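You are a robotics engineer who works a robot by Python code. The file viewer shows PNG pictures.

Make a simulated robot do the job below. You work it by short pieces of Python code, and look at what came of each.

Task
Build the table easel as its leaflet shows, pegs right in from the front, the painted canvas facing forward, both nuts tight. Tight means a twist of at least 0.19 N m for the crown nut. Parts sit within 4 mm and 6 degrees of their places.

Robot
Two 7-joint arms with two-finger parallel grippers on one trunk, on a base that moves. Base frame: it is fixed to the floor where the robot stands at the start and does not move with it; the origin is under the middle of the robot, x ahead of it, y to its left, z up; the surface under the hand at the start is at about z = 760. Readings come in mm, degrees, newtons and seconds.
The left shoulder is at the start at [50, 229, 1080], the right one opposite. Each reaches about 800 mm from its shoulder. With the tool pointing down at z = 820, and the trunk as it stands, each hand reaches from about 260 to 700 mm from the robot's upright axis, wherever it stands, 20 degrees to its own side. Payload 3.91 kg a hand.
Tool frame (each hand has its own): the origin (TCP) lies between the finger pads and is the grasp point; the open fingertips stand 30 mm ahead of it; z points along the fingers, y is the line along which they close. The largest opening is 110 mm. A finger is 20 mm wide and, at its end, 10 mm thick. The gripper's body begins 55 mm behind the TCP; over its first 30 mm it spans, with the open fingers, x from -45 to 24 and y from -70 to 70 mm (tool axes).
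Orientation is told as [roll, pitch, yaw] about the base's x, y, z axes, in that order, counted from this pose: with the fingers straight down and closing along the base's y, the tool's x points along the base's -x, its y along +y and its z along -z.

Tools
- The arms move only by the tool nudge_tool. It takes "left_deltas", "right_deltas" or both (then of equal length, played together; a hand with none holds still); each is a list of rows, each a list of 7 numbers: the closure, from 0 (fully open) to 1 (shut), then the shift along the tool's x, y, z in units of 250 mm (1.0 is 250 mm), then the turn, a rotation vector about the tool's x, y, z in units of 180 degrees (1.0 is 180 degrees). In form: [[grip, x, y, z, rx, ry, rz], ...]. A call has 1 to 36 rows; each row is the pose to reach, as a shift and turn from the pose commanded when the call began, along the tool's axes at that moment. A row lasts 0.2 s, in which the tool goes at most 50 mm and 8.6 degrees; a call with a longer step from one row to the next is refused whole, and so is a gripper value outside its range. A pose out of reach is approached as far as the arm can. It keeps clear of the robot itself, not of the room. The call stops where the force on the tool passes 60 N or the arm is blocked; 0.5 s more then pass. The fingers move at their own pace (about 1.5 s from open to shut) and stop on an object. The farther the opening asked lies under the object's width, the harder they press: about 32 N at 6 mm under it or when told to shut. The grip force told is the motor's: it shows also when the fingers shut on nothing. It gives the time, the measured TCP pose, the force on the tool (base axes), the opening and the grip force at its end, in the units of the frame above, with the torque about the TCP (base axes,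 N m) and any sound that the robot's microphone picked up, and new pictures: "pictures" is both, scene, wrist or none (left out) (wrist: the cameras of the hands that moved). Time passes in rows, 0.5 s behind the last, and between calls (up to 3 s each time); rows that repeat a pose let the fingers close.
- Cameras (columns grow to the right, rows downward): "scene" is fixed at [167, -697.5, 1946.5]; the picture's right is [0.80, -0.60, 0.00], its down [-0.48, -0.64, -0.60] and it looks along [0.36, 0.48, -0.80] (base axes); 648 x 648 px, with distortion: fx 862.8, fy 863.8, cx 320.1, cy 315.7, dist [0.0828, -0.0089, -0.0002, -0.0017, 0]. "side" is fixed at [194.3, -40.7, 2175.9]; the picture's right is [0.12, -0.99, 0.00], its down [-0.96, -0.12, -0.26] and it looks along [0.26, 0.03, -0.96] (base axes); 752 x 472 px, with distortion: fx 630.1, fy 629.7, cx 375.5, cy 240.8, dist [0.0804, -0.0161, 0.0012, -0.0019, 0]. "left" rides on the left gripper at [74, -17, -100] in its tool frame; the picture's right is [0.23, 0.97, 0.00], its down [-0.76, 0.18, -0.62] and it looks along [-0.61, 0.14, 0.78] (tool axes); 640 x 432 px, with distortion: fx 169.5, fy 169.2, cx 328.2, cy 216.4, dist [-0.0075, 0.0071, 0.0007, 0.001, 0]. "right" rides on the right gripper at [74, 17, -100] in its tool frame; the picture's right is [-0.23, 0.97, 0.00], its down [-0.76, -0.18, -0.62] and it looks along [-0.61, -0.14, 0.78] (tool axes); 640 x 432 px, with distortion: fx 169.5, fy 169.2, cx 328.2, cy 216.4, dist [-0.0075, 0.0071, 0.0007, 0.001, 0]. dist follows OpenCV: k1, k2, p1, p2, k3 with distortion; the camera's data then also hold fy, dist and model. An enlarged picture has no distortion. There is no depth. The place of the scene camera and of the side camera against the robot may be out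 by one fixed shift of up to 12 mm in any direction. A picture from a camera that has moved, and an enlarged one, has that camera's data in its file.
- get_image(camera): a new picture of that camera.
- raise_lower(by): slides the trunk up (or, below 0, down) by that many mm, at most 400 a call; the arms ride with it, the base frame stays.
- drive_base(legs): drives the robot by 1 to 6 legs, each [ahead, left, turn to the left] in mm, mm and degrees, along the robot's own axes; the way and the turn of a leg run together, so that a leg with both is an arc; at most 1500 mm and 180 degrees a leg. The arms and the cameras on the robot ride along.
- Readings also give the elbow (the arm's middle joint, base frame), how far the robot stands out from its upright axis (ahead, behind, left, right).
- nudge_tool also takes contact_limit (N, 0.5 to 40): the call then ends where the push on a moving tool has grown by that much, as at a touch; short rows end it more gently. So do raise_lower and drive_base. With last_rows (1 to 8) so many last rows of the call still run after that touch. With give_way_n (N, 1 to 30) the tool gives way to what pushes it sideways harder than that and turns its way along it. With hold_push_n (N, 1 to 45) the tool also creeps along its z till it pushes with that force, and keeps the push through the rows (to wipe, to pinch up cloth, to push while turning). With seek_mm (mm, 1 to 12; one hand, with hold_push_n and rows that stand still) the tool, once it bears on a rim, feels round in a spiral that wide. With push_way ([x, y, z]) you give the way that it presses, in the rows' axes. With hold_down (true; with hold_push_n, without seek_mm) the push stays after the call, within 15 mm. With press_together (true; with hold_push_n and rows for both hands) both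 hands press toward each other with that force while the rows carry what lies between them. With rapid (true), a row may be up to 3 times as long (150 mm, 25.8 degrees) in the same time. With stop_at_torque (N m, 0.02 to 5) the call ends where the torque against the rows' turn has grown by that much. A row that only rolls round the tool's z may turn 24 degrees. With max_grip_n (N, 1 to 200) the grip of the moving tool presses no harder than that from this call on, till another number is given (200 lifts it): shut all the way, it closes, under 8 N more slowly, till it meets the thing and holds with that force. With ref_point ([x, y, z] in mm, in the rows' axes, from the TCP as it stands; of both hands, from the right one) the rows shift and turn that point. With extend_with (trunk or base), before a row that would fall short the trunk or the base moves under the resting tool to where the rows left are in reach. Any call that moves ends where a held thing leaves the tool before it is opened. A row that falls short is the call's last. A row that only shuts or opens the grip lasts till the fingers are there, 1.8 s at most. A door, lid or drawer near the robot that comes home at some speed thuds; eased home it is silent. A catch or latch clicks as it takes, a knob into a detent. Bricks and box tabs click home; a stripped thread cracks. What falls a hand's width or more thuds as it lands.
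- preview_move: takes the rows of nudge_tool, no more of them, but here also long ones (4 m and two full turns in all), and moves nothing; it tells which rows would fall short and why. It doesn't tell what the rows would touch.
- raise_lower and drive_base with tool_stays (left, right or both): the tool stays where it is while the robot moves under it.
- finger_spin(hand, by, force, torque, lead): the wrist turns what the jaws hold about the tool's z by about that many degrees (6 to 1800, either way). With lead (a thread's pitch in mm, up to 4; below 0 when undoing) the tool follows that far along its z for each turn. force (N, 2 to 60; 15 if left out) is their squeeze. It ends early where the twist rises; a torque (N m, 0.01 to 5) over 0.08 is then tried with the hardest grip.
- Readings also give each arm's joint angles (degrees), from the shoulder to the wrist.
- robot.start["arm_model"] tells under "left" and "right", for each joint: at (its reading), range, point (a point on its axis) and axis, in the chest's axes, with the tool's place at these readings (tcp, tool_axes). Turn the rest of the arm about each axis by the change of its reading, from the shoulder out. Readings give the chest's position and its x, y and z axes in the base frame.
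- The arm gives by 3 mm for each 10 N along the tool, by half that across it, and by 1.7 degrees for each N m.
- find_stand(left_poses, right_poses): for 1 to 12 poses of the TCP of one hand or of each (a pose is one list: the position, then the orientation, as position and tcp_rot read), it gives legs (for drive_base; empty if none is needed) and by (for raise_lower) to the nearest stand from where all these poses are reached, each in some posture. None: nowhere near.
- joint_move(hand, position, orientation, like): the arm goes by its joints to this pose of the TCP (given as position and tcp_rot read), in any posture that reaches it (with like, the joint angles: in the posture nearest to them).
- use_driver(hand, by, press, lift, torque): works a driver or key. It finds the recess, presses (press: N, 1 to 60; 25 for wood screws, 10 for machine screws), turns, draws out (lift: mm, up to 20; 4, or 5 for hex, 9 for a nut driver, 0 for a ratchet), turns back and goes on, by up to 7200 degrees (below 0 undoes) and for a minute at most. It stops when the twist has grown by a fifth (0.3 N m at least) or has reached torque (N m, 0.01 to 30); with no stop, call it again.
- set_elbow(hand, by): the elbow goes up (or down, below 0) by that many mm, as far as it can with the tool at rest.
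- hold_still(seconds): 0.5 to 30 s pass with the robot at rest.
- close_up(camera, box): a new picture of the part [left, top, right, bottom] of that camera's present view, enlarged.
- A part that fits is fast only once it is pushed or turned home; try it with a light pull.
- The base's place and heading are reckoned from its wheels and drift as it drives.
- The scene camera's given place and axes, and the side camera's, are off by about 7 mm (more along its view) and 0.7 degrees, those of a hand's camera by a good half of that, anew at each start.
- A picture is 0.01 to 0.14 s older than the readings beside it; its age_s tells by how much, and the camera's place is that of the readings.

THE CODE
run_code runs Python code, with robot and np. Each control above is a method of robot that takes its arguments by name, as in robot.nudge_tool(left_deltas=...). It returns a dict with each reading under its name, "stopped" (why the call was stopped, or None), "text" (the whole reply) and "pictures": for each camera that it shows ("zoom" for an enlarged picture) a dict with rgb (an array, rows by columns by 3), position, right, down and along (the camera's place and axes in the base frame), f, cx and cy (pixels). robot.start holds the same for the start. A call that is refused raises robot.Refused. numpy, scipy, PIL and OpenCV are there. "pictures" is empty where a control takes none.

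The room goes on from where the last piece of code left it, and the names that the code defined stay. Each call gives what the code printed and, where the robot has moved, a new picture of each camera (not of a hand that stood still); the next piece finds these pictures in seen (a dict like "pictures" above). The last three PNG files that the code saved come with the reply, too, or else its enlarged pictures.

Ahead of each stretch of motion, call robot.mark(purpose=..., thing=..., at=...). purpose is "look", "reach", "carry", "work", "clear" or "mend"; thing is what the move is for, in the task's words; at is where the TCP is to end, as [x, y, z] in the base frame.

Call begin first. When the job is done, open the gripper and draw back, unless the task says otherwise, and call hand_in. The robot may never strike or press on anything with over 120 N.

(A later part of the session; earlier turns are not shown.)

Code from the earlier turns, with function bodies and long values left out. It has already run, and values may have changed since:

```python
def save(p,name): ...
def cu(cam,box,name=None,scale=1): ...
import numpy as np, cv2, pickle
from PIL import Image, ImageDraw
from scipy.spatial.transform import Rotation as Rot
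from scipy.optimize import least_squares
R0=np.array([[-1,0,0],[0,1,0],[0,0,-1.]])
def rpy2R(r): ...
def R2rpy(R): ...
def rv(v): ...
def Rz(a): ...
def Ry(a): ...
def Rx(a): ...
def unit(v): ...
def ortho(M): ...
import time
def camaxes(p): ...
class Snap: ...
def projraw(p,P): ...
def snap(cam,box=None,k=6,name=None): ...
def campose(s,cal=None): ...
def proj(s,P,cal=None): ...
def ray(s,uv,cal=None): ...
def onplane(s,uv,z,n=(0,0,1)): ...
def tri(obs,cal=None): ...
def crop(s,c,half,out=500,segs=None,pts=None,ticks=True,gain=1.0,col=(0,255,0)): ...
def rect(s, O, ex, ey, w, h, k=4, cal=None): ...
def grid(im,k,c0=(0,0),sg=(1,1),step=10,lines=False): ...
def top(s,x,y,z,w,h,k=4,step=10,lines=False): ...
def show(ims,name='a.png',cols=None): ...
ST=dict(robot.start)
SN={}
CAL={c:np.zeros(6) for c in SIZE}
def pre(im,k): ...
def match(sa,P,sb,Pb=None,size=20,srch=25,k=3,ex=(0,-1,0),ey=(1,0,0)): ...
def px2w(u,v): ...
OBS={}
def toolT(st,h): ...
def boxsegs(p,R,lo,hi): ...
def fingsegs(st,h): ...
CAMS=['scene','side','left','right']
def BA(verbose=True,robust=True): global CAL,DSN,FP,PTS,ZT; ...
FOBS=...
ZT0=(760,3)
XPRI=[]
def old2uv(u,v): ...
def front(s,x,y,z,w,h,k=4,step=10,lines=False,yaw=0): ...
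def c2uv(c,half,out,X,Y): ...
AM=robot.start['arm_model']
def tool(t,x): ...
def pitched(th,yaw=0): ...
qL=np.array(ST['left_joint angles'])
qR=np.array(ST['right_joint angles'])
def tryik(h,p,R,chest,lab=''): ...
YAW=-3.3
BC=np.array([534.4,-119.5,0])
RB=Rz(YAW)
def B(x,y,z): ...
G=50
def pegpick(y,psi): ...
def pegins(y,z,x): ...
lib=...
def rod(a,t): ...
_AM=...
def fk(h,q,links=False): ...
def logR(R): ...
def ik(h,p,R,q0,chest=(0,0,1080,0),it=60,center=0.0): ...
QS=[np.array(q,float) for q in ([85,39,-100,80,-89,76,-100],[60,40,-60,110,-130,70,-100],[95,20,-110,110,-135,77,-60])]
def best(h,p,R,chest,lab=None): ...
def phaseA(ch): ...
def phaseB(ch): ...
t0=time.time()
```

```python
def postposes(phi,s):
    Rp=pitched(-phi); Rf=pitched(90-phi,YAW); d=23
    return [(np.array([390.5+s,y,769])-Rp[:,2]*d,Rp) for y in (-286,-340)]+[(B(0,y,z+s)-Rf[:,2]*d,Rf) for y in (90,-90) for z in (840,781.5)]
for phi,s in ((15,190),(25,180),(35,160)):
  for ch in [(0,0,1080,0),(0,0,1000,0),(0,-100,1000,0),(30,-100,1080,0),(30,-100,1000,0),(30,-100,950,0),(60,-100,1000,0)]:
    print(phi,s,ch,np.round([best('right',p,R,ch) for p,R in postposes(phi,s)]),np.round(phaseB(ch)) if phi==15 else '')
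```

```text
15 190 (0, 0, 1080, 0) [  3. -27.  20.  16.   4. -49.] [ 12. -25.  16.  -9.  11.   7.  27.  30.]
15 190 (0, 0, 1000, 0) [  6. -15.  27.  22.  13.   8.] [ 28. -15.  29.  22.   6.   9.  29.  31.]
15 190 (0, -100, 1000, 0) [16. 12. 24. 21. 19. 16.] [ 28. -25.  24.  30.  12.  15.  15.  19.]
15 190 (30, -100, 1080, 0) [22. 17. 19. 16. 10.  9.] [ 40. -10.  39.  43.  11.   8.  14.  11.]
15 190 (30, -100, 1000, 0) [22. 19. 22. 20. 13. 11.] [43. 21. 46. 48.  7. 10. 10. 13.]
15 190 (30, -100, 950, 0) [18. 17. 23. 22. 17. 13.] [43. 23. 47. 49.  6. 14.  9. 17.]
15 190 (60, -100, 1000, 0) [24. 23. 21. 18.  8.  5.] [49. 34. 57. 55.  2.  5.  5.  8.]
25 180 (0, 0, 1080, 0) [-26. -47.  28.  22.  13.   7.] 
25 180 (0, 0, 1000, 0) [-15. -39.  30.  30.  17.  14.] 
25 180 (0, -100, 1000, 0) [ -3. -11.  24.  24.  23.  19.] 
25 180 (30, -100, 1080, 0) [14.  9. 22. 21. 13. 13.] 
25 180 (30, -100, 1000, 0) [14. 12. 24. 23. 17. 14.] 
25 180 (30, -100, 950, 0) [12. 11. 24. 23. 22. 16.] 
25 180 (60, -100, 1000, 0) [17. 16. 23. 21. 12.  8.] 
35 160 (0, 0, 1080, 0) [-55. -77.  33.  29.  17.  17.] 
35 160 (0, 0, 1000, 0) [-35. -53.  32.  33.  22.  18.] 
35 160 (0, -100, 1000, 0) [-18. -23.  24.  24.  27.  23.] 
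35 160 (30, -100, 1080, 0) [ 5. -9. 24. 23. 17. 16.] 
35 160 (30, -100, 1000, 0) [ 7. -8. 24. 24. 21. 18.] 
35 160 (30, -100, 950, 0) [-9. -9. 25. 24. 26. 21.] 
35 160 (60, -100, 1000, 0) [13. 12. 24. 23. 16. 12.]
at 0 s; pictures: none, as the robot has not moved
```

```python
lib=r'''
ODO={0:np.zeros(3)}; STAND=0
def odoT(k,odo=None):
    o=(ODO if odo is None else odo)[k]; R=Rz(o[2]); c=np.array([550.,-100,0]); return R,c-R@c+np.array([o[0],o[1],0])
def toolT(st,h,odo=None):
    Ro,to=odoT(st.get('stand',0),odo); return Ro@np.array(st[h+'_position'],float)+to,Ro@rpy2R(st[h+'_tcp_rot'])
def campose(s,cal=None,odo=None):
    d=(CAL if cal is None else cal)[s.cam]
    if cal is None and s.cam in('left','right'): d=d+DSN.get((s.cam,s.st['t']),0)
    p=s.p0+s.R0@d[:3]; R=s.R0@rv(d[3:6])
    Ro,to=odoT(s.st.get('stand',0),odo)
    if s.cam in('left','right'): p=Ro@p+to; R=Ro@R
    return p,R
def proj(s,P,cal=None,odo=None):
    p,R=campose(s,cal,odo); q=(np.atleast_2d(P)-p)@R
    z=np.maximum(q[:,2],1e-3)
    return np.c_[s.f*q[:,0]/z+s.cx,s.f*q[:,1]/z+s.cy]
def cur(h): return toolT(ST,h)
GRIP={'left':0.0,'right':0.0}
def g_of(w): return float(np.clip(1-w/110.,0,1))
def upd(r,quiet=False):
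    global ST
    ST=dict(ST); ST.update({k:v for k,v in r.items() if k not in('pictures',)}); ST['stand']=STAND
    LOG.append({k:v for k,v in r.items() if k!='pictures'})
    if not quiet: rep(r)
    return r
def rep(r):
    print('t',r.get('t'),'stopped:',r.get('stopped'))
    known=('t','stopped','text','pictures','trunk travel left (down, up)','robot x, y, heading','stands out','chest position','chest axes')
    for h in('left','right'):
        if h+'_position' in r:
            p,R=cur(h); print(f" {h[0]} p {p.round(1)} rpy {R2rpy(R).round(1)} F {r.get(h+'_ft_force')} T {r.get(h+'_wrist_torque')} open {r.get(h+'_opening')} g {r.get(h+'_gripper_force')} q {np.round(r.get(h+'_joint angles')).astype(int).tolist()} el {np.round(r.get(h+'_elbow')).astype(int).tolist()}")
    kk=[h+'_'+k for h in('left','right') for k in('position','tcp_rot','ft_force','wrist_torque','opening','gripper_force','joint angles','elbow')]
    print(' chest',r.get('chest position'),{k:v for k,v in r.items() if k not in known and k not in kk})
    ex=[l for l in r['text'].split('\n') if l.split(':')[0] not in r]
    if ex: print(' TEXT',ex)
def interp(a,b,u):
    return a[0]+(b[0]-a[0])*u, Rot.from_rotvec(logR(b[1]@a[1].T)*u).as_matrix()@a[1], a[2]+(b[2]-a[2])*u
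def plen(a,b,v,w): return max(np.linalg.norm(b[0]-a[0])/v,np.degrees(np.linalg.norm(logR(b[1]@a[1].T)))/w,1e-6)
def plan(h,wps,v=40,w=7.5,blend=0.4,n=None,start=None,ramp=1.5):
    # wps: (p,R or None,opening or None[,speed]) ; returns poses, one a row
    p,R=cur(h) if start is None else start; K=[(p,R,GRIP[h])]; V=[]
    for wp in wps:
        K.append((K[-1][0] if wp[0] is None else np.array(wp[0],float),K[-1][1] if len(wp)<2 or wp[1] is None else wp[1],K[-1][2] if len(wp)<3 or wp[2] is None else g_of(wp[2])))
        V.append(wp[3] if len(wp)>3 else v)
    D=[K[0]]; VV=[]
    for i in range(len(K)-1):
        a,b=K[i],K[i+1]
        def bl(j):
            L=min(plen(K[j-1],K[j],v,w),plen(K[j],K[j+1],v,w))*blend
            return L/plen(K[j-1],K[j],v,w),L/plen(K[j],K[j+1],v,w)
        u0=bl(i)[1] if i>0 else 0; u1=1-bl(i+1)[0] if i<len(K)-2 else 1
        for u in np.linspace(u0,u1,30)[1:]: D.append(interp(a,b,u)); VV.append(V[i])
        if i<len(K)-2:
            A=interp(a,b,u1); C=interp(b,K[i+2],bl(i+1)[1])
            for u in np.linspace(0,1,20)[1:]: D.append(interp(interp(A,b,u),interp(b,C,u),u)); VV.append(V[i]*(1-u)+V[i+1]*u)
    s=np.r_[0,np.cumsum([plen(D[i],D[i+1],VV[i],w) for i in range(len(D)-1)])]; L=s[-1]
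    r=min(ramp,L); N=max(int(np.ceil(L+r)),1) if n is None else n
    T=L+r; tt=np.arange(1,N+1)/N*T
    ss=np.where(tt<r,tt**2/(2*r),np.where(tt>T-r,L-(T-tt)**2/(2*r),tt-r/2))
    out=[]
    for x in ss:
        j=min(max(np.searchsorted(s,x)-1,0),len(D)-2); out.append(interp(D[j],D[j+1],np.clip((x-s[j])/(s[j+1]-s[j]),0,1)))
    return out
def torows(h,poses,start=None):
    p,R=cur(h) if start is None else start
    return [[float(np.clip(g,0,1))]+(R.T@(P-p)/250).tolist()+(np.degrees(logR(R.T@Q))/180).tolist() for P,Q,g in poses]
def both(left=None,right=None,**kw):
    W={h:w_ for h,w_ in(('left',left),('right',right)) if w_ is not None}
    P={h:plan(h,w_,**kw) for h,w_ in W.items()}; N=max(len(p) for p in P.values())
    return {h:(P[h] if len(P[h])==N else plan(h,W[h],n=N,**kw)) for h in W}
def run(P,hold=0,quiet=False,**opt):
    a={h+'_deltas':torows(h,p+[p[-1]]*hold) for h,p in P.items()}
    r=robot.nudge_tool(**a,**opt)
    for h,p in P.items(): GRIP[h]=p[-1][2]; TGT[h]=p[-1]
    upd(r,quiet)
    if not quiet:
        for h,p in P.items():
            c=cur(h); print(f' {h} rows {len(p)} miss {(c[0]-p[-1][0]).round(1)} rot {np.degrees(logR(c[1]@p[-1][1].T)).round(1)}')
    return r
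def prev(P):
    r=robot.preview_move(**{h+'_deltas':torows(h,p) for h,p in P.items()}); print({h:len(p) for h,p in P.items()},r['text'])
def mark(purpose,thing,at):
    Ro,to=odoT(STAND); robot.mark(purpose=purpose,thing=thing,at=[float(x) for x in np.round(Ro.T@(np.array(at,float)-to),1)])
def grip(h,w,rows=1,**opt):
    GRIP[h]=g_of(w); return upd(robot.nudge_tool(**{h+'_deltas':[[GRIP[h],0,0,0,0,0,0]]*rows},**opt))
'''
open('lib6.py','w').write(lib); exec(lib)
LOG=[]; TGT={}; ST['stand']=0
P=both(right=[([560,-286,900],pitched(-15),40)]); prev(P)
print(np.round(torows('right',P['right']),3))
```

```text
{'right': 9} every row is in reach
[[ 0.03 -0.03 -0.02  0.03  0.    0.   -0.  ]
 [ 0.1  -0.12 -0.07  0.13  0.    0.01 -0.  ]
 [ 0.19 -0.22 -0.12  0.24  0.    0.03 -0.  ]
 [ 0.28 -0.32 -0.18  0.34  0.    0.04 -0.  ]
 [ 0.36 -0.42 -0.23  0.45  0.    0.05 -0.  ]
 [ 0.45 -0.53 -0.29  0.55  0.    0.06 -0.  ]
 [ 0.53 -0.62 -0.34  0.66  0.    0.07 -0.  ]
 [ 0.61 -0.72 -0.39  0.76  0.    0.08 -0.  ]
 [ 0.64 -0.75 -0.41  0.79  0.    0.08 -0.  ]]
at 0 s; pictures: scene, side
```

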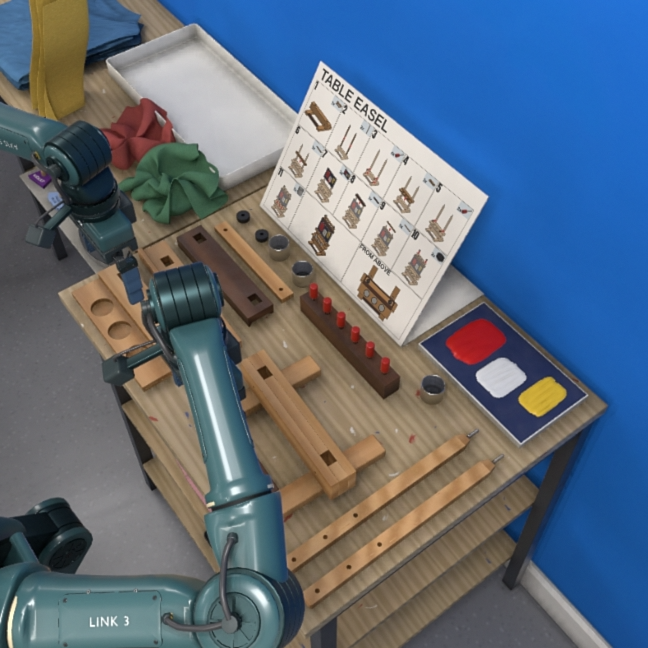

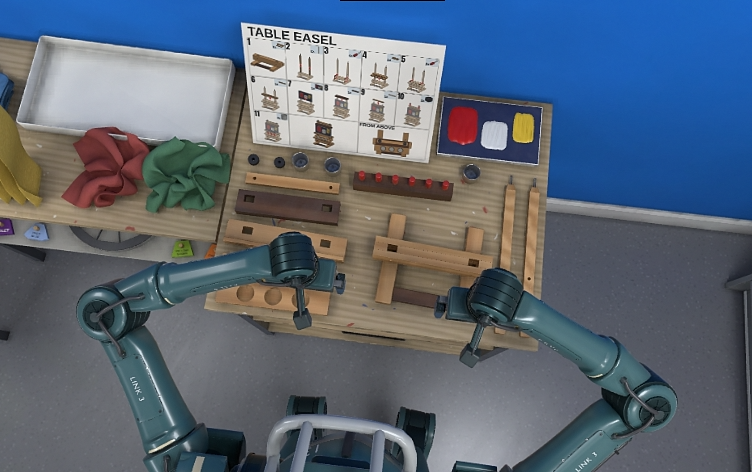

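```python
mark('reach','post',[582,-286,795])
STAND=1; ODO[1]=np.zeros(3)
r=upd(robot.drive_base(legs=[[20,-100,0]])); print(r['robot x, y, heading'])
r=upd(robot.raise_lower(by=-100)); print(r['text'])
```

```text
t 1.6 stopped: None
 l p [ 421.5   14.1 1057.2] rpy [0.1 0.  0.1] F [0.1, 0.1, -0.7] T [0.02, -0.03, 0.0] open 109.9 g 0.0 q [109, 34, -82, 105, -69, 103, -106] el [322, 286, 1171]
 r p [ 392.6 -284.7 1098.6] rpy [ 0.1  0.  -0.2] F [-0.3, 0.1, 0.0] T [0.02, 0.03, -0.01] open 109.9 g 0.2 q [107, 45, -70, 109, -66, 115, -108] el [293, -533, 1153]
 chest [20.3, -99.4, 1080.8] {}
[23.0, -103.9, -0.1]
t 3.5 stopped: None
 l p [421.1  13.  957.7] rpy [0.1 0.  0. ] F [-0.9, -0.6, -1.0] T [0.01, -0.01, 0.02] open 109.9 g 0.1 q [110, 34, -82, 104, -69, 103, -106] el [321, 288, 1071]
 r p [ 393.4 -284.2  999.2] rpy [ 0.1  0.  -0.1] F [-0.3, -0.7, 0.5] T [-0.06, 0.0, -0.02] open 109.9 g 0.0 q [106, 45, -70, 109, -66, 115, -108] el [294, -535, 1054]
 chest [20.8, -99.5, 979.8] {}
t: 3.5
left_position: [421.1, 13.0, 957.7]
left_tcp_rot: [0.1, 0.0, 0.0]
left_ft_force: [-0.9, -0.6, -1.0]
left_wrist_torque: [0.01, -0.01, 0.02]
left_opening: 109.9
left_gripper_force: 0.1
left_joint angles: [109.5, 34.4, -82.5, 104.5, -69.3, 103.3, -106.3]
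left_elbow: [321.4, 287.7, 1070.9]
right_position: [393.4, -284.2, 999.2]
right_tcp_rot: [0.1, 0.0, -0.1]
right_ft_force: [-0.3, -0.7, 0.5]
right_wrist_torque: [-0.06, 0.0, -0.02]
right_opening: 109.9
right_gripper_force: 0.0
right_joint angles: [106.5, 44.6, -69.6, 108.9, -66.5, 115.3, -108.2]
right_elbow: [293.5, -535.2, 1054.0]
trunk travel left (down, up): [-200.0, 303.0]
robot x, y, heading: [23.0, -104.2, -0.1]
stands out: [446.0, 295.0, 448.0, 501.0]
chest position: [20.8, -99.5, 979.8]
chest axes: [[1.0, -0.0007, 0.0001], [0.0007, 1.0, 0.0], [-0.0001, 0.0, 1.0]]
at 3 s; pictures: scene, right, left, side
```

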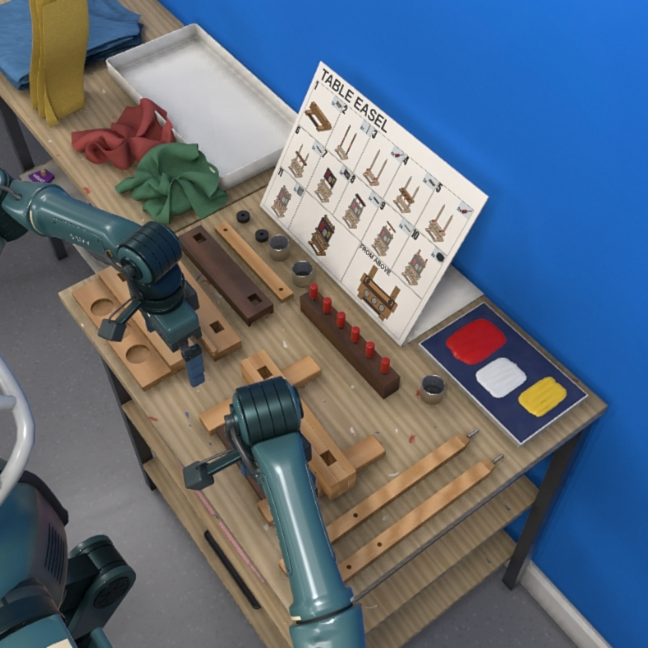

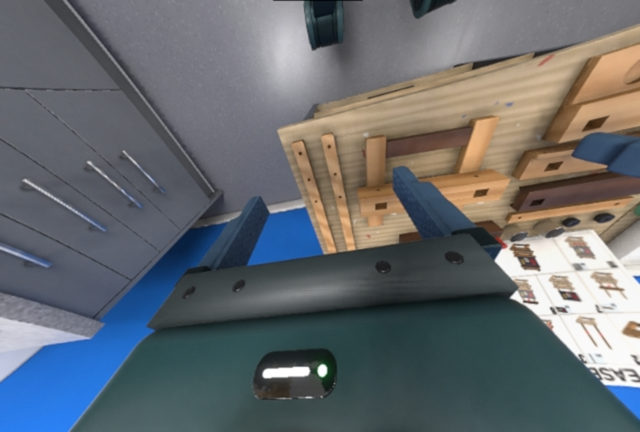

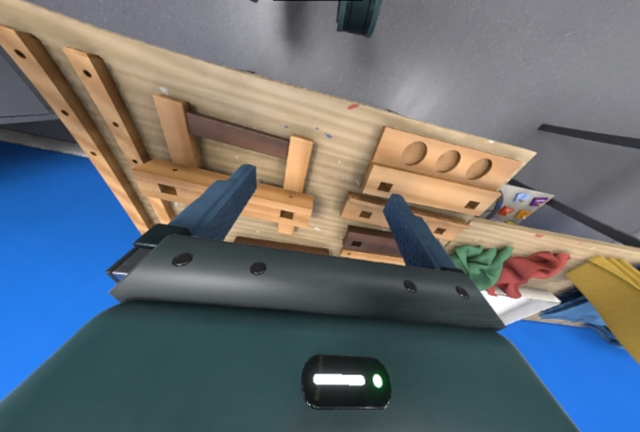

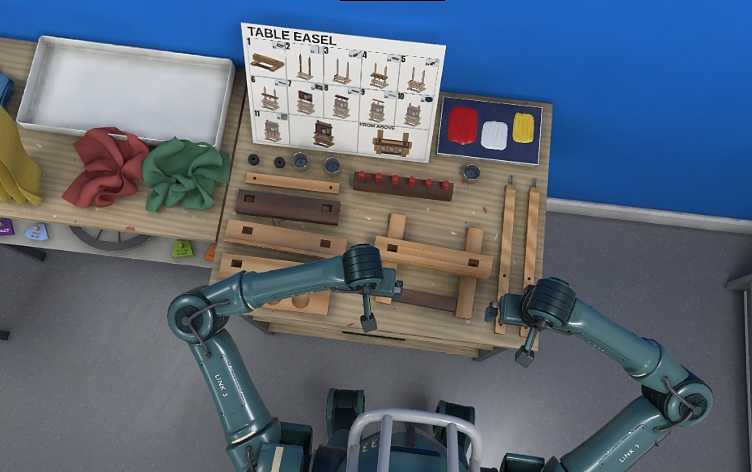

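```python
lib = r'''
from scipy.sparse import lil_matrix
def BA(verbose=True,robust=True):
    global CAL,ZT,PTS,FP,DSN,ODO
    names=[n for n,o in OBS.items() if len(o)>=2]
    hs=sorted({nm for n in names for nm,_ in OBS[n] if SN[nm].cam in('left','right')})
    keys=sorted({(SN[nm].cam,SN[nm].st['t']) for nm in hs}); ok=[k for k in ODO if k>0]
    X0=np.array([PTS[n] if n in PTS else tri([(SN[nm],uv) for nm,uv in OBS[n]])[0] for n in names])
    n0=28+3*len(ok)
    def unpack(x):
        cal={c:x[6*i:6*i+6] for i,c in enumerate(CAMS)}; zt=x[24]; fp=x[25:28]
        odo={0:np.zeros(3)}; odo.update({k:x[28+3*i:31+3*i] for i,k in enumerate(ok)})
        ds={k:x[n0+6*i:n0+6+6*i] for i,k in enumerate(keys)}
        return cal,zt,fp,odo,ds,x[n0+6*len(keys):].reshape(-1,3)
    by={}
    for i,n in enumerate(names):
        for nm,uv in OBS[n]: by.setdefault(nm,[]).append((i,uv))
    by={nm:(np.array([i for i,_ in v]),np.array([uv for _,uv in v])) for nm,v in by.items()}
    ti=[i for i,n in enumerate(names) if n[0]=='t']
    def res(x,split=False):
        cal,zt,fp,odo,ds,X=unpack(x); r=[]; D={}
        for nm,(ii,uv) in by.items():
            s=SN[nm]; c2=dict(cal); hand=s.cam in('left','right')
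            if hand: c2[s.cam]=cal[s.cam]+ds[(s.cam,s.st['t'])]
            e=proj(s,X[ii],c2,odo)-uv; D[nm]=e; r.append((e/(1.0 if hand else 0.7)).ravel())
        for nm,h,sx,sy,uv,sig in FOBS:
            s=SN[nm]; p,R=toolT(s.st,h,odo)
            P=p+R@np.array([sx*(10+fp[0]),sy*(s.st[h+'_opening']/2+fp[1]),30+fp[2]])
            e=proj(s,P,cal,odo)[0]-uv; D.setdefault('F',[]).append(e); r.append(e/sig)
        r.append((X[ti,2]-zt)/0.2)
        for c in CAMS: r.append(cal[c]/(np.array([9,9,10,.5,.5,.5]) if c in('scene','side') else np.array([2.5,2.5,3,.3,.3,.3])))
        for k in keys: r.append(ds[k]/np.array([.5,.5,.5,.06,.06,.06]))
        for k in ok: r.append(odo[k]/np.array([8,8,1]))
        r.append(fp/np.array([.5,2,.7])); r.append([(zt-ZT0[0])/ZT0[1]])
        for n,ax,val,sig in XPRI: r.append([(X[names.index(n),ax]-val)/sig])
        return D if split else np.concatenate(r)
    x=np.r_[np.concatenate([CAL[c] for c in CAMS]),ZT,FP,np.concatenate([ODO[k] for k in ok]),np.concatenate([DSN.get(k,np.zeros(6)) for k in keys]),X0.ravel()]
    o=least_squares(res,x,loss='soft_l1' if robust else 'linear',f_scale=2,x_scale='jac',max_nfev=15)
    cal,ZT,FP,odo,DSN,X=unpack(o.x); CAL={c:cal[c].copy() for c in CAMS}; PTS=dict(zip(names,X)); ODO=odo
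    if verbose:
        C=np.linalg.pinv(o.jac.T@o.jac); sd=np.sqrt(np.diag(C))
        for i,c in enumerate(CAMS): print(c,CAL[c],'sd',sd[6*i:6*i+6])
        print('ZT %.2f +-%.2f'%(ZT,sd[24]),'FP',FP,sd[25:28],'ODO',ODO)
        print('; '.join(f"{nm} {len(e)} rms {np.sqrt((np.array(e)**2).mean()):.1f} max {np.abs(e).max():.1f} {names[by[nm][0][np.abs(e).max(1).argmax()]] if nm!='F' else ''}" for nm,e in res(o.x,True).items()))
        print({k:v for k,v in list(DSN.items())[-12:]})
DEAD=set()
def register(nm,srch=6,thr=0.85,verbose=True):
    s=SN[nm]; got=[]
    for n,P in PTS.items():
        if n in DEAD or any(a==nm for a,_ in OBS[n]): continue
        p,R=campose(s)
        if (P-p)@R[:,2]<40: continue
        uv=proj(s,P)[0]
        if not(15<uv[0]<s.rgb.shape[1]-15 and 15<uv[1]<s.rgb.shape[0]-15): continue
        ref,uv0=OBS[n][0]; Pr=onplane(SN[ref],uv0,P[2])
        q,sc,Q=match(SN[ref],Pr,s,P,size=16,srch=srch,k=4)
        if sc>thr and np.abs(Q-P).max()<srch-0.3: got.append((n,q,Q-P))
    if got:
        med=np.median([g[2] for g in got],0); got=[g for g in got if np.linalg.norm(g[2]-med)<3]
    for n,q,d in got: OBS[n].append((nm,q))
    if verbose: print(nm,len(got),{n:d[:2].round(1).tolist() for n,q,d in got})
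'''
open('lib7.py','w').write(lib); exec(lib)
for n,(x,y) in {'A1':(410.5,-285.7),'A2':(465.5,-285.7),'A3':(520.5,-285.7),'B1':(410.5,-340.4),'B2':(465.5,-340.4)}.items():
    P=np.array([x,y,777.]); o=[('r0',proj(SN['r0'],P)[0])]
    for nm in('sc0','l0','sd0'):
        q,sc,Q=match(SN['r0'],P,SN[nm],size=14,srch=3,k=4)
        if sc>0.9: o.append((nm,q))
    if o[1][0]=='sc0': o=[o[1],o[0]]+o[2:]
    OBS['f'+n]=o; PTS['f'+n]=P; print(n,[a for a,_ in o])
snap('left',[0,20,520,260],6,'l1'); snap('right',[270,30,640,260],6,'r1'); snap('side',[195,150,565,360],6,'sd1'); snap('scene',[50,200,510,560],6,'sc1')
for nm in('l1','r1'): register(nm)
for nm in('sd1','sc1'):
    for n in('fA1','fA2','fA3','fB1','fB2'):
        ref,uv0=OBS[n][0]; q,sc,Q=match(SN[ref],PTS[n],SN[nm],size=14,srch=3,k=4)
        if sc>0.9 and not any(SN[a].cam==SN[nm].cam for a,_ in OBS[n]): OBS[n].append((nm,q))
BA()
```

```text
A1 ['sc0', 'r0', 'l0']
A2 ['sc0', 'r0', 'l0']
A3 ['sc0', 'r0', 'l0']
B1 ['sc0', 'r0', 'l0']
B2 ['sc0', 'r0', 'l0']
l1 17 {'t0': [0.8, 1.1], 't1': [0.9, 1.0], 't2': [1.0, 0.9], 't3': [0.9, 1.0], 't4': [1.1, 0.9], 't5': [1.3, 1.0], 't9': [3.5, -0.0], 't12': [1.1, 0.7], 't16': [0.9, 0.9], 't19': [1.2, 1.0], 'fpostB_h3': [1.4, 0.2], 'fcrownR': [1.1, 1.3], 'fA1': [1.2, 0.1], 'fA2': [1.4, 0.4], 'fA3': [1.4, 0.4], 'fB1': [1.3, -0.1], 'fB2': [1.4, 0.1]}
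r1 18 {'t1': [1.3, 1.0], 't2': [1.2, 1.0], 't3': [1.5, 1.1], 't6': [1.3, -0.0], 't7': [1.3, -0.1], 't8': [1.9, 0.5], 't9': [0.9, 0.3], 't12': [1.0, 0.8], 't16': [1.3, 1.1], 't19': [2.0, 0.7], 'fpostB_h3': [0.7, 0.2], 'fcrownL': [2.8, 1.2], 'fcrownR': [2.3, 0.9], 'fA1': [0.6, 0.3], 'fA2': [0.8, 0.2], 'fA3': [0.9, 0.1], 'fB1': [0.5, 0.2], 'fB2': [0.6, 0.1]}
scene [-2.58 -1.22 -3.31  0.57 -0.46  0.33] sd [1.85 1.85 2.57 0.08 0.09 0.08]
side [-2.9  -1.46 10.85 -0.35 -0.09 -0.03] sd [2.88 3.46 2.41 0.16 0.12 0.09]
left [ 2.26  0.97  4.84 -0.31  0.19  0.72] sd [0.28 0.53 1.21 0.11 0.09 0.07]
right [ 1.88 -0.4   2.61  0.02  0.2  -0.09] sd [0.28 0.5  1.22 0.09 0.09 0.08]
ZT 761.23 +-1.56 FP [-0.16  1.3  -0.2 ] [0.14 0.47 0.67] ODO {0: array([0., 0., 0.]), 1: array([-0.56, -0.78,  0.06])}
sd0 24 rms 0.3 max 1.4 t13; sc0 23 rms 0.2 max 1.0 t13; r0 21 rms 0.2 max 0.6 t17; l1 17 rms 0.6 max 3.5 t9; l0 19 rms 0.3 max 1.4 t10; r1 18 rms 0.2 max 0.8 t8; sd1 1 rms 0.3 max 0.3 fA3; F 12 rms 1.8 max 5.0 
{('left', 0.0): array([ 0.06, -0.1 ,  0.07, -0.02,  0.01,  0.  ]), ('left', 3.5): array([-0.16, -0.17,  0.08,  0.01, -0.01,  0.04]), ('right', 0.0): array([-0.03,  0.45, -0.25, -0.02, -0.01,  0.03]), ('right', 3.5): array([ 0.17, -0.18,  0.23,  0.01,  0.02, -0.03])}
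at 3 s; pictures: 236_zoom.png, 237_zoom.png, 238_zoom.png
```

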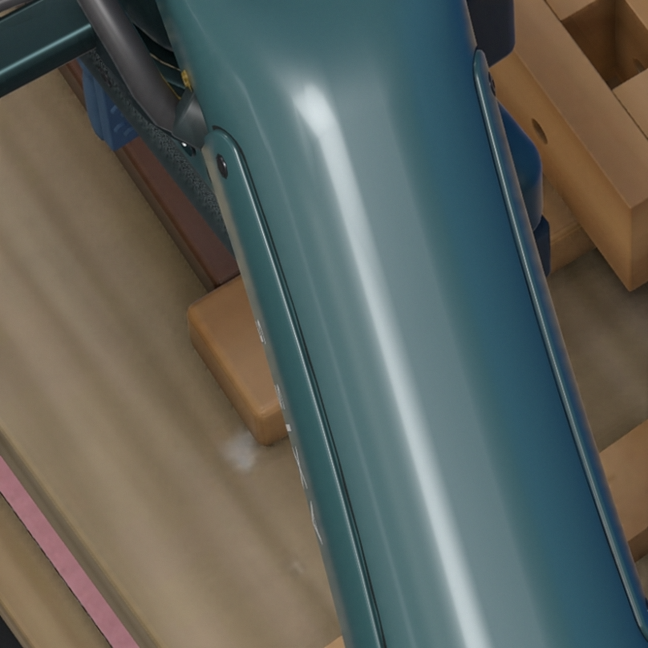

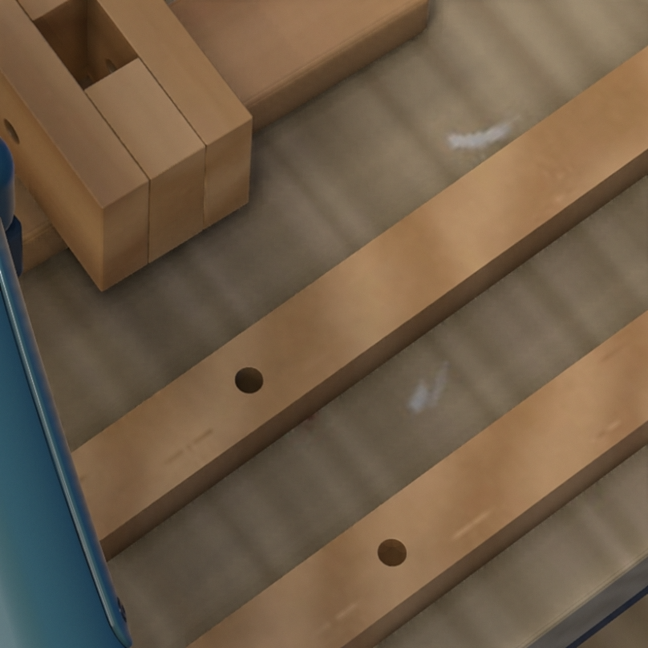

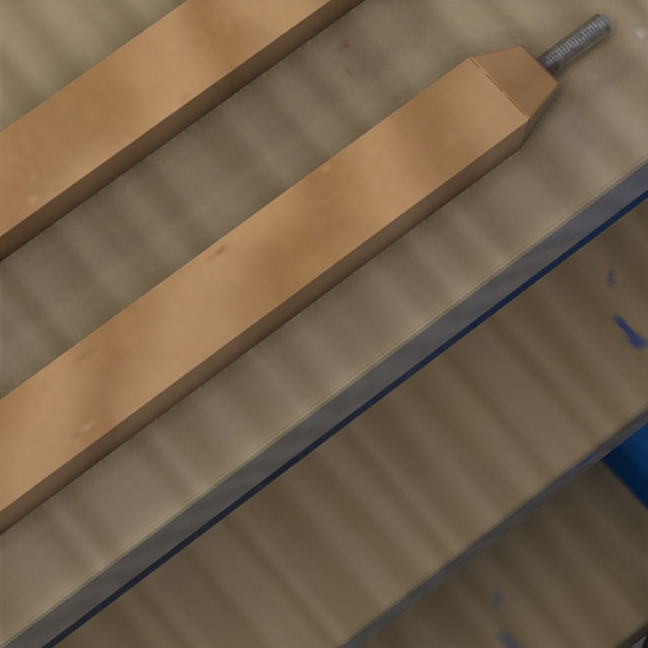

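```python
def nopic(): Image.new('RGB',(8,8)).save('z.png')
OBS['t9']=[o for o in OBS['t9'] if o[0]!='l1']
Rp=pitched(-15); gA=np.array([581.5,-285.7,794.5])
pL,RL=pegpick(59,-70)
P=both(right=[(gA+[0,0,55],Rp,38)],left=[(pL+[0,15,110],RL,32)]); prev(P)
mark('reach','post',gA)
r=run(P)
snap('left',[60,0,640,260],6,'l2'); snap('right',[100,0,640,260],6,'r2')
for nm in('l2','r2'): register(nm)
nopic()
```

```text
{'left': 18, 'right': 18} every row is in reach
t 7.7 stopped: None
 l p [695.4  89.3 944.6] rpy [  0.1  50.  110.3] F [0.1, 0.8, -0.6] T [0.0, 0.01, 0.01] open 32.2 g 0.0 q [95, 27, -78, 36, -55, 77, -62] el [354, 250, 1008]
 r p [ 580.8 -287.8  849.1] rpy [-0.1 15.1  0.1] F [0.4, -0.1, -0.2] T [0.0, -0.04, 0.0] open 37.7 g 0.0 q [98, 21, -97, 52, -73, 104, -148] el [362, -425, 1020]
 chest [20.9, -99.6, 979.3] {"left joints allow a turn about the tool's z of": [110.0, -240.0], "right joints allow a turn about the tool's z of": [330.0, -20.0]}
 left rows 18 miss [-0.7  0.9 -2.3] rot [-0.   0.1  0.2]
 right rows 18 miss [-0.7 -2.1 -0.4] rot [-0.1  0.1  0.1]
l2 17 {'t5': [-1.7, 2.5], 't6': [-1.5, 2.5], 't7': [-1.5, 2.4], 't8': [-1.7, 2.4], 't9': [-1.7, 2.3], 't10': [-2.1, 2.5], 't11': [-1.4, 2.6], 't15': [-1.7, 2.4], 't17': [-1.9, 2.3], 'fpostB_h3': [-2.0, 1.6], 'fcanv_wh': [-1.4, 3.2], 'fcanv_yel': [-1.3, 3.0], 'fA1': [-2.1, 1.7], 'fA2': [-2.1, 1.7], 'fA3': [-1.8, 1.9], 'fB1': [-2.2, 1.6], 'fB2': [-2.1, 1.6]}
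r2 9 {'t5': [1.6, 0.6], 't6': [1.7, 0.3], 't8': [1.3, 0.4], 't10': [1.1, 0.5], 't15': [1.4, 0.5], 'fpostB_h3': [1.0, -0.1], 'fA2': [0.8, 0.2], 'fA3': [1.1, 0.2], 'fB2': [0.8, -0.0]}
at 8 s; pictures: scene, right, left, side, z.png
```

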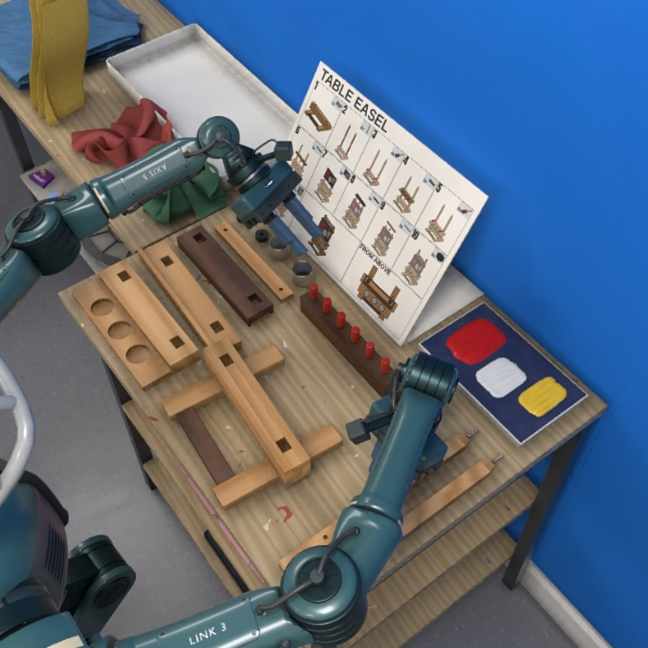

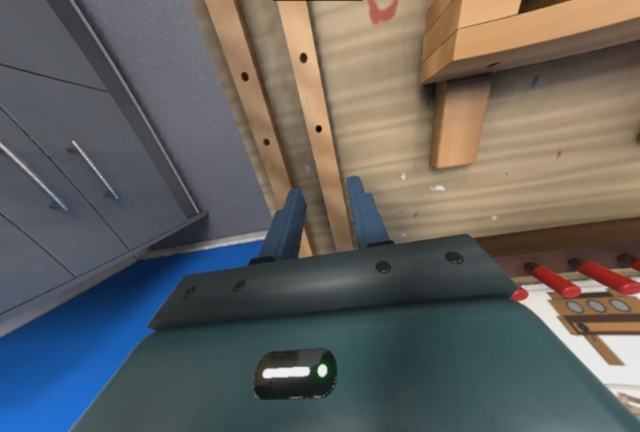

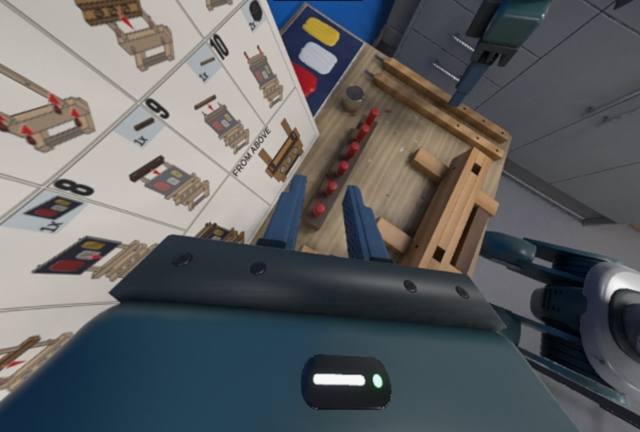

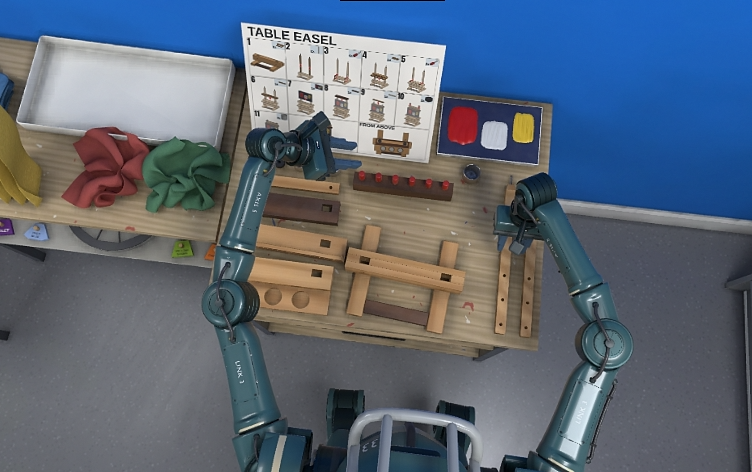

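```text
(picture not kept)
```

```python
print(LOG[-1]['text'][-600:])
snap('side',[195,90,565,360],6,'sd2'); snap('scene',[50,190,560,620],6,'sc2')
BA()
show(top(SN['sd2'],600,0,770,780,500,1.6,50),'a.png')
```

```text
1, 15.1, 0.0]
right_ft_force: [0.4, -0.1, -0.2]
right_wrist_torque: [0.0, -0.04, 0.0]
right_opening: 37.7
right_gripper_force: 0.0
right_joint angles: [98.5, 21.2, -97.3, 52.4, -73.3, 104.5, -148.1]
right_elbow: [362.4, -425.3, 1020.3]
left joints allow a turn about the tool's z of: [110.0, -240.0]
right joints allow a turn about the tool's z of: [330.0, -20.0]
trunk travel left (down, up): [-200.0, 303.0]
robot x, y, heading: [23.0, -104.2, -0.1]
stands out: [721.0, 295.0, 414.0, 387.0]
chest position: [20.9, -99.6, 979.3]
chest axes: [[1.0, -0.0007, 0.0], [0.0007, 1.0, 0.0], [0.0, 0.0, 1.0]]
scene [-2.   -1.72 -2.32  0.52 -0.49  0.27] sd [1.68 1.78 1.86 0.07 0.07 0.07]
side [-3.73 -1.34 12.31 -0.36 -0.06 -0.1 ] sd [2.67 2.88 1.92 0.12 0.11 0.08]
left [ 2.39  0.24  6.05 -0.29  0.16  0.64] sd [0.21 0.5  0.97 0.07 0.06 0.07]
right [ 1.83 -1.07  3.75  0.04  0.24 -0.17] sd [0.24 0.49 0.97 0.07 0.07 0.07]
ZT 760.05 +-0.92 FP [-0.18  1.17  0.87] [0.13 0.36 0.7 ] ODO {0: array([0., 0., 0.]), 1: array([-0.5 , -1.16,  0.03])}
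sd0 24 rms 0.3 max 1.4 t13; sc0 23 rms 0.3 max 1.5 t10; r0 21 rms 0.2 max 0.7 t17; l1 16 rms 0.2 max 0.4 t0; l0 19 rms 0.2 max 1.1 t10; r1 18 rms 0.2 max 0.9 t8; l2 17 rms 0.3 max 0.7 fcanv_yel; r2 9 rms 0.3 max 0.8 t10; sd1 1 rms 0.4 max 0.5 fA3; F 12 rms 2.0 max 5.7 
{('left', 0.0): array([ 0.1 , -0.12, -0.02, -0.01,  0.03,  0.01]), ('left', 3.5): array([ 0.16, -0.24, -0.15, -0.  ,  0.01,  0.02]), ('left', 7.7): array([-0.21, -0.99,  0.34,  0.03, -0.04,  0.  ]), ('right', 0.0): array([-0.06,  0.67, -0.32, -0.03, -0.02,  0.04]), ('right', 3.5): array([ 0.37,  0.05,  0.17,  0.  ,  0.03, -0.03]), ('right', 7.7): array([ 0.09, -0.63,  0.05,  0.02,  0.02, -0.03])}
at 8 s; pictures: a.png
```

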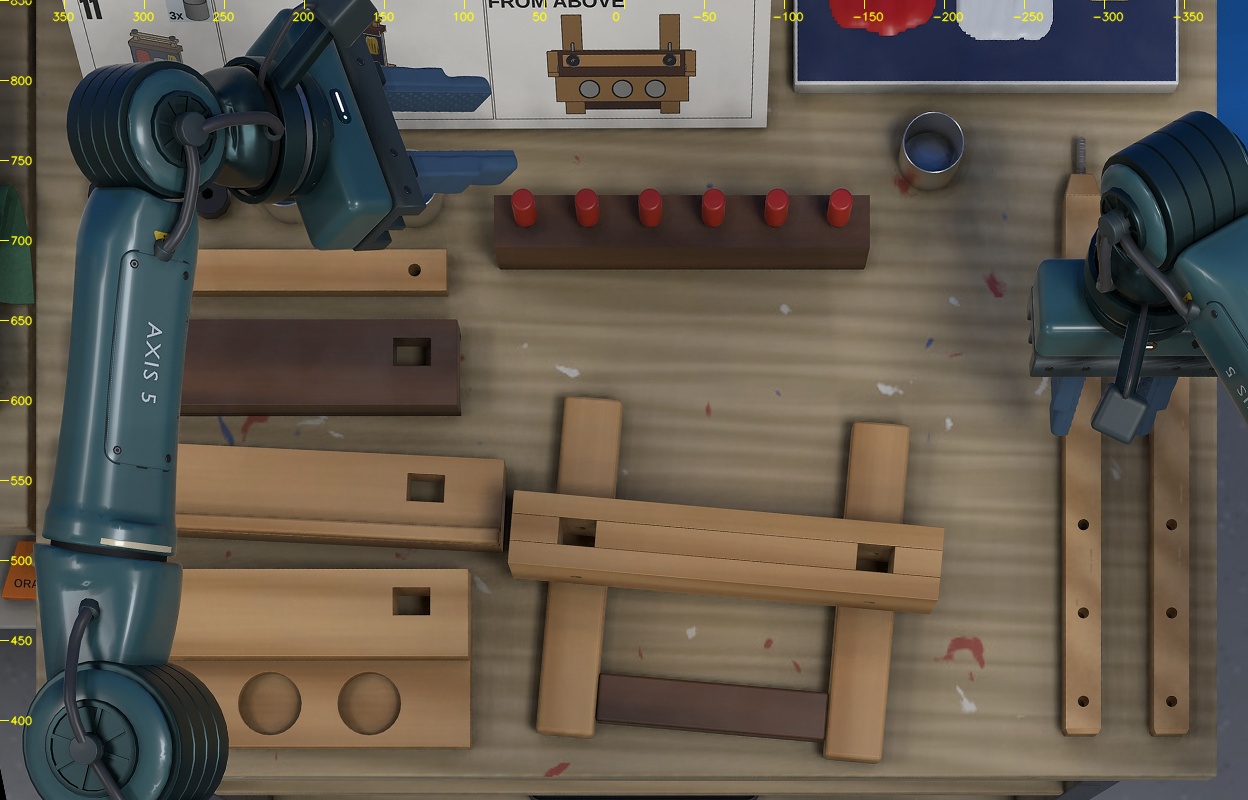

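```python
lib=r'''
def ebox(lo,hi,skip=()):
    lo=np.array(lo,float); hi=np.array(hi,float); E=[]
    for ax in range(3):
        o=[a for a in range(3) if a!=ax]
        for s0 in(0,1):
            for s1 in(0,1):
                a=lo.copy(); a[o[0]]=(lo,hi)[s0][o[0]]; a[o[1]]=(lo,hi)[s1][o[1]]; b=a.copy(); b[ax]=hi[ax]
                n0=np.zeros(3); n0[o[0]]=2*s0-1; n1=np.zeros(3); n1[o[1]]=2*s1-1
                if any((n0@k>0.5 or n1@k>0.5) for k in map(np.array,skip)): continue
                E.append((a,b,n0,n1))
    return E
def epoly(P,n,closed=True):
    P=[np.array(p,float) for p in P]; n=np.array(n,float)
    return [(P[i],P[(i+1)%len(P)],n,n) for i in range(len(P)-(0 if closed else 1))]
def erect(c,hx,hy,n=(0,0,1)):
    c=np.array(c,float); return epoly([c+[sx*hx,sy*hy,0] for sx,sy in((1,1),(1,-1),(-1,-1),(-1,1))],n)
def ecirc(c,r,n,N=16):
    c=np.array(c,float); n=unit(n); u=unit(np.cross(n,[0.3,0.5,0.8])); v=np.cross(n,u); r=r/np.cos(np.pi/N)
    return epoly([c+r*(u*np.cos(a)+v*np.sin(a)) for a in np.arange(N)*2*np.pi/N],n)
def visible(s,E,p,R,minc=0.12):
    c=campose(s)[0]; out=[]
    for a,b,n0,n1 in E:
        d=unit(c-(p+R@(a+b)/2))
        if max(d@(R@n0),d@(R@n1))>minc: out.append((a,b))
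    return out
def wsegs(s,E,p,R): return [(p+R@a,p+R@b) for a,b in visible(s,E,p,R)]
def edgeobs(s,E,p,R,srch,step=3.0,thr=1.5):
    S=[];Dv=[]
    for a,b in visible(s,E,p,R):
        L=np.linalg.norm(b-a); n=max(1,int(L/step))
        for u in (np.arange(n)+.5)/n: S.append(a+(b-a)*u); Dv.append((b-a)/L)
    if not S: return None
    S=np.array(S); Dv=np.array(Dv); W=p+S@R.T; uv=proj(s,W); t=proj(s,W+0.3*Dv@R.T)-uv
    cp,cR=campose(s); dep=(W-cp)@cR[:,2]
    ok=(dep>20)&(uv[:,0]>8)&(uv[:,1]>8)&(uv[:,0]<s.rgb.shape[1]-8)&(uv[:,1]<s.rgb.shape[0]-8)&(np.linalg.norm(t,axis=1)>1e-3)
    if ok.sum()==0: return None
    S,uv,t,dep=S[ok],uv[ok],t[ok],dep[ok]; t/=np.linalg.norm(t,axis=1)[:,None]; nr=np.c_[-t[:,1],t[:,0]]
    if not hasattr(s,'bl'): s.bl=cv2.GaussianBlur(s.rgb,(0,0),0.9)
    ppm=s.f/dep; m=int(np.ceil(max(3,srch*np.median(ppm))))+2; ks=np.arange(-m,m+.01,0.5)
    prof=0
    for al in(-2,-1,0,1,2):
        X=(uv[:,0:1]+al*t[:,0:1]+nr[:,0:1]*ks).astype(np.float32); Y=(uv[:,1:2]+al*t[:,1:2]+nr[:,1:2]*ks).astype(np.float32)
        prof=prof+cv2.remap(s.bl,X,Y,cv2.INTER_LINEAR).astype(np.float32)/5
    g=np.linalg.norm(prof[:,4:]-prof[:,:-4],axis=2)/2; kk=ks[2:-2]
    gw=g*np.exp(-0.5*(kk[None]/(np.maximum(2.5,srch*ppm)[:,None]))**2)
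    pk=np.zeros_like(g,bool); pk[:,1:-1]=(g[:,1:-1]>=g[:,:-2])&(g[:,1:-1]>g[:,2:]); gw=gw*pk
    j=np.clip(gw.argmax(1),1,g.shape[1]-2); i=np.arange(len(j)); den=g[i,j-1]-2*g[i,j]+g[i,j+1]
    off=kk[j]+0.5*np.clip(np.where(np.abs(den)>1e-6,.5*(g[i,j-1]-g[i,j+1])/np.where(np.abs(den)>1e-6,den,1),0),-1,1)
    ok=gw[i,j]>thr
    return S[ok],(uv+nr*off[:,None])[ok],nr[ok],ppm[ok]
def fit(snaps,E,p,R,dof=(0,1,2,3,4,5),srch=(4,2.5,1.5,0.8),verbose=True,prior=None,step=3.0):
    p=np.array(p,float); dof=list(dof); snaps=[SN[s] if isinstance(s,str) else s for s in snaps]; p00,R00=p.copy(),R.copy()
    for sr in srch:
        O=[(s,edgeobs(s,E[s.name] if isinstance(E,dict) else E,p,R,sr,step)) for s in snaps]; O=[(s,o) for s,o in O if o is not None and len(o[0])]
        def pose(x):
            d=np.zeros(6); d[dof]=x; return p+d[:3],rv(d[3:])@R
        def res(x,split=False):
            pp,RR=pose(x); r=[((proj(s,pp+o[0]@RR.T)-o[1])*o[2]).sum(1)/o[3] for s,o in O]
            if split: return r
            if prior is not None: r.append(0.2*np.r_[pp-p00,np.degrees(logR(RR@R00.T))]/np.array(prior))
            return np.concatenate(r)
        o=least_squares(res,np.zeros(len(dof)),loss='cauchy',f_scale=max(0.2,sr/5)); rr=res(o.x,True); p,R=pose(o.x)
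    if verbose: print('fit p',p.round(2),'eul',Rot.from_matrix(R).as_euler('xyz',degrees=True).round(2),{s.name:(len(r),round(float(np.median(np.abs(r))),2)) for (s,_),r in zip(O,rr)})
    return p,R
# base: origin at the middle of the beam's top
E_BASE=ebox((-22,-130,-44),(22,130,0),skip=[(0,0,-1)])+erect((0,90,0),8.3,11.3)+erect((0,-90,0),8.3,11.3)+ecirc((-22,90,-24),3.4,(-1,0,0))+ecirc((-22,-90,-24),3.4,(-1,0,0))
# post: origin at the foot, z along it, x to the back
def epost(z0=4,z1=335,holes=(20,75,130),stud=True):
    E=[e for e in ebox((-8,-11,z0),(8,11,z1)) if abs(e[0][2]-e[1][2])>1]
    for z in holes: E+=ecirc((-8,0,z),3.4,(-1,0,0))+ecirc((8,0,z),3.4,(1,0,0))
    return E
E_POST=epost()
'''
open('lib8.py','w').write(lib); exec(lib)
pb0,Rb0=fit(['sd0','sc0','r0','l0'],E_BASE,[534.4,-119.5,824.6],Rz(-3.3),dof=(0,1,2,5))
X=np.mean([onplane(SN['sd2'],proj(SN['sd2'],[x,y,770])[0],pb0[2]) for x,y in((517,24),(501,-162))],0)
pb,Rb=fit(['sd2','sc2','l2','r2'],E_BASE,X,Rz(-5),dof=(0,1,2,5))
for s in ['sd2','sc2','l2']: fit([s],E_BASE,pb,Rb,dof=(0,1,5),srch=(1.5,.8))
RA=np.array([[0,0,1],[0,1,0],[-1,0,0.]])
pA,RA_=fit(['sd2','sc2','r2','r1','sc0','l2'],E_POST,[390.5,-286,768],RA,dof=(0,1,2,5)); print(RA_)
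pB,RB_=fit(['sd2','sc2','r2','r1','sc0','l2'],E_POST,[390.5,-340.6,768],RA,dof=(0,1,2,5)); print(RB_)
show([crop(SN[s],pb,140,600,wsegs(SN[s],E_BASE,pb,Rb)) for s in('sd2','sc2')],'a.png')
```

```text
fit p [ 534.83 -119.14  824.55] eul [ 0.    0.   -3.35] {'sd0': (289, 0.12), 'sc0': (320, 0.13), 'r0': (236, 0.18), 'l0': (258, 0.16)}
fit p [497.25 -62.54 825.05] eul [ 0.    0.   -4.98] {'sd2': (308, 0.12), 'sc2': (321, 0.15), 'l2': (220, 0.2), 'r2': (64, 0.08)}
fit p [497.26 -62.57 825.05] eul [ 0.    0.   -4.99] {'sd2': (308, 0.12)}
fit p [497.31 -62.68 825.05] eul [ 0.    0.   -4.98] {'sc2': (321, 0.15)}
fit p [497.1  -62.22 825.05] eul [ 0.    0.   -4.93] {'l2': (219, 0.12)}
solution.py:74: UserWarning: Gimbal lock detected. Setting third angle to zero since it is not possible to uniquely determine all angles.
fit p [ 391.1  -285.84  768.  ] eul [-0.03 90.    0.  ] {'sd2': (297, 0.12), 'sc2': (238, 0.1), 'r2': (188, 0.12), 'r1': (256, 0.07), 'sc0': (372, 0.05), 'l2': (348, 0.07)}
[[ 0. -0.  1.]
 [ 0.  1.  0.]
 [-1.  0.  0.]]
fit p [ 391.09 -340.82  768.02] eul [-0.02 90.    0.  ] {'sd2': (310, 0.18), 'sc2': (222, 0.07), 'r2': (264, 0.14), 'r1': (360, 0.09), 'sc0': (378, 0.07), 'l2': (363, 0.07)}
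[[ 0. -0.  1.]
 [ 0.  1.  0.]
 [-1.  0.  0.]]
at 8 s; pictures: a.png
```

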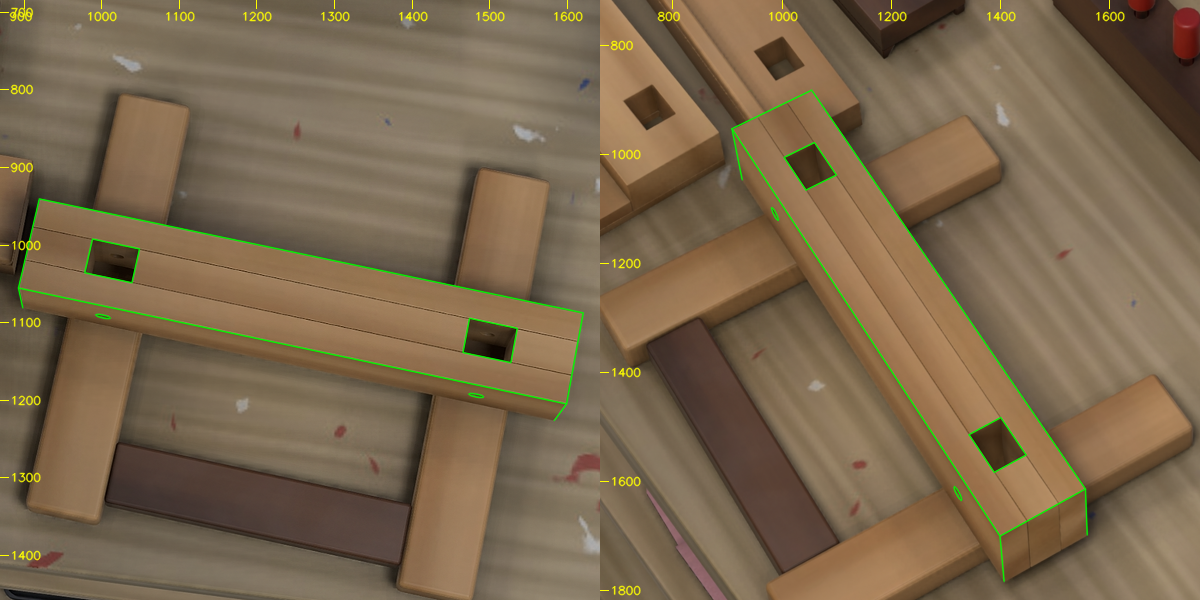

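```python
import warnings; warnings.filterwarnings('ignore')
YAW=-4.98; BC=np.array([497.3,-62.6,0]); RB=Rz(YAW)
for ch in [(20,-100,980,0),(20,-100,920,0),(-20,-60,980,0)]:
    print(ch,np.round([best('right',p,R,ch) for p,R in postposes(15,185)]),np.round(phaseB(ch)))
Rf=pitched(75,YAW)
def over(y,zfoot): return B(0,y,zfoot+184.5)-Rf[:,2]*24
st=(gA,Rp)
for y in (90,-90):
    P={'right':plan('right',[(gA+[0,0,50],Rp),([540,-270,1000],pitched(20)),(over(y,860)+[0,0,0],Rf),(over(y,781),Rf)])}; prev(P)
nopic()
```

```text
(20, -100, 980, 0) [20. 18. 11. 10. 17. 14.] [40. -4. 41. 44. 10. 14. -6.  5.]
(20, -100, 920, 0) [17. 16. 13. 11. 22. 17.] [40. -5. 40. 44. 10. 19.  0. 10.]
(-20, -60, 980, 0) [ 7. -8. 19. 18. 18. 15.] [ -7. -38.  -8.  -8.  11.  15.  10.  15.]
{'right': 16} every row is in reach
{'right': 16} every row is in reach
at 8 s; pictures: scene, side, z.png
```

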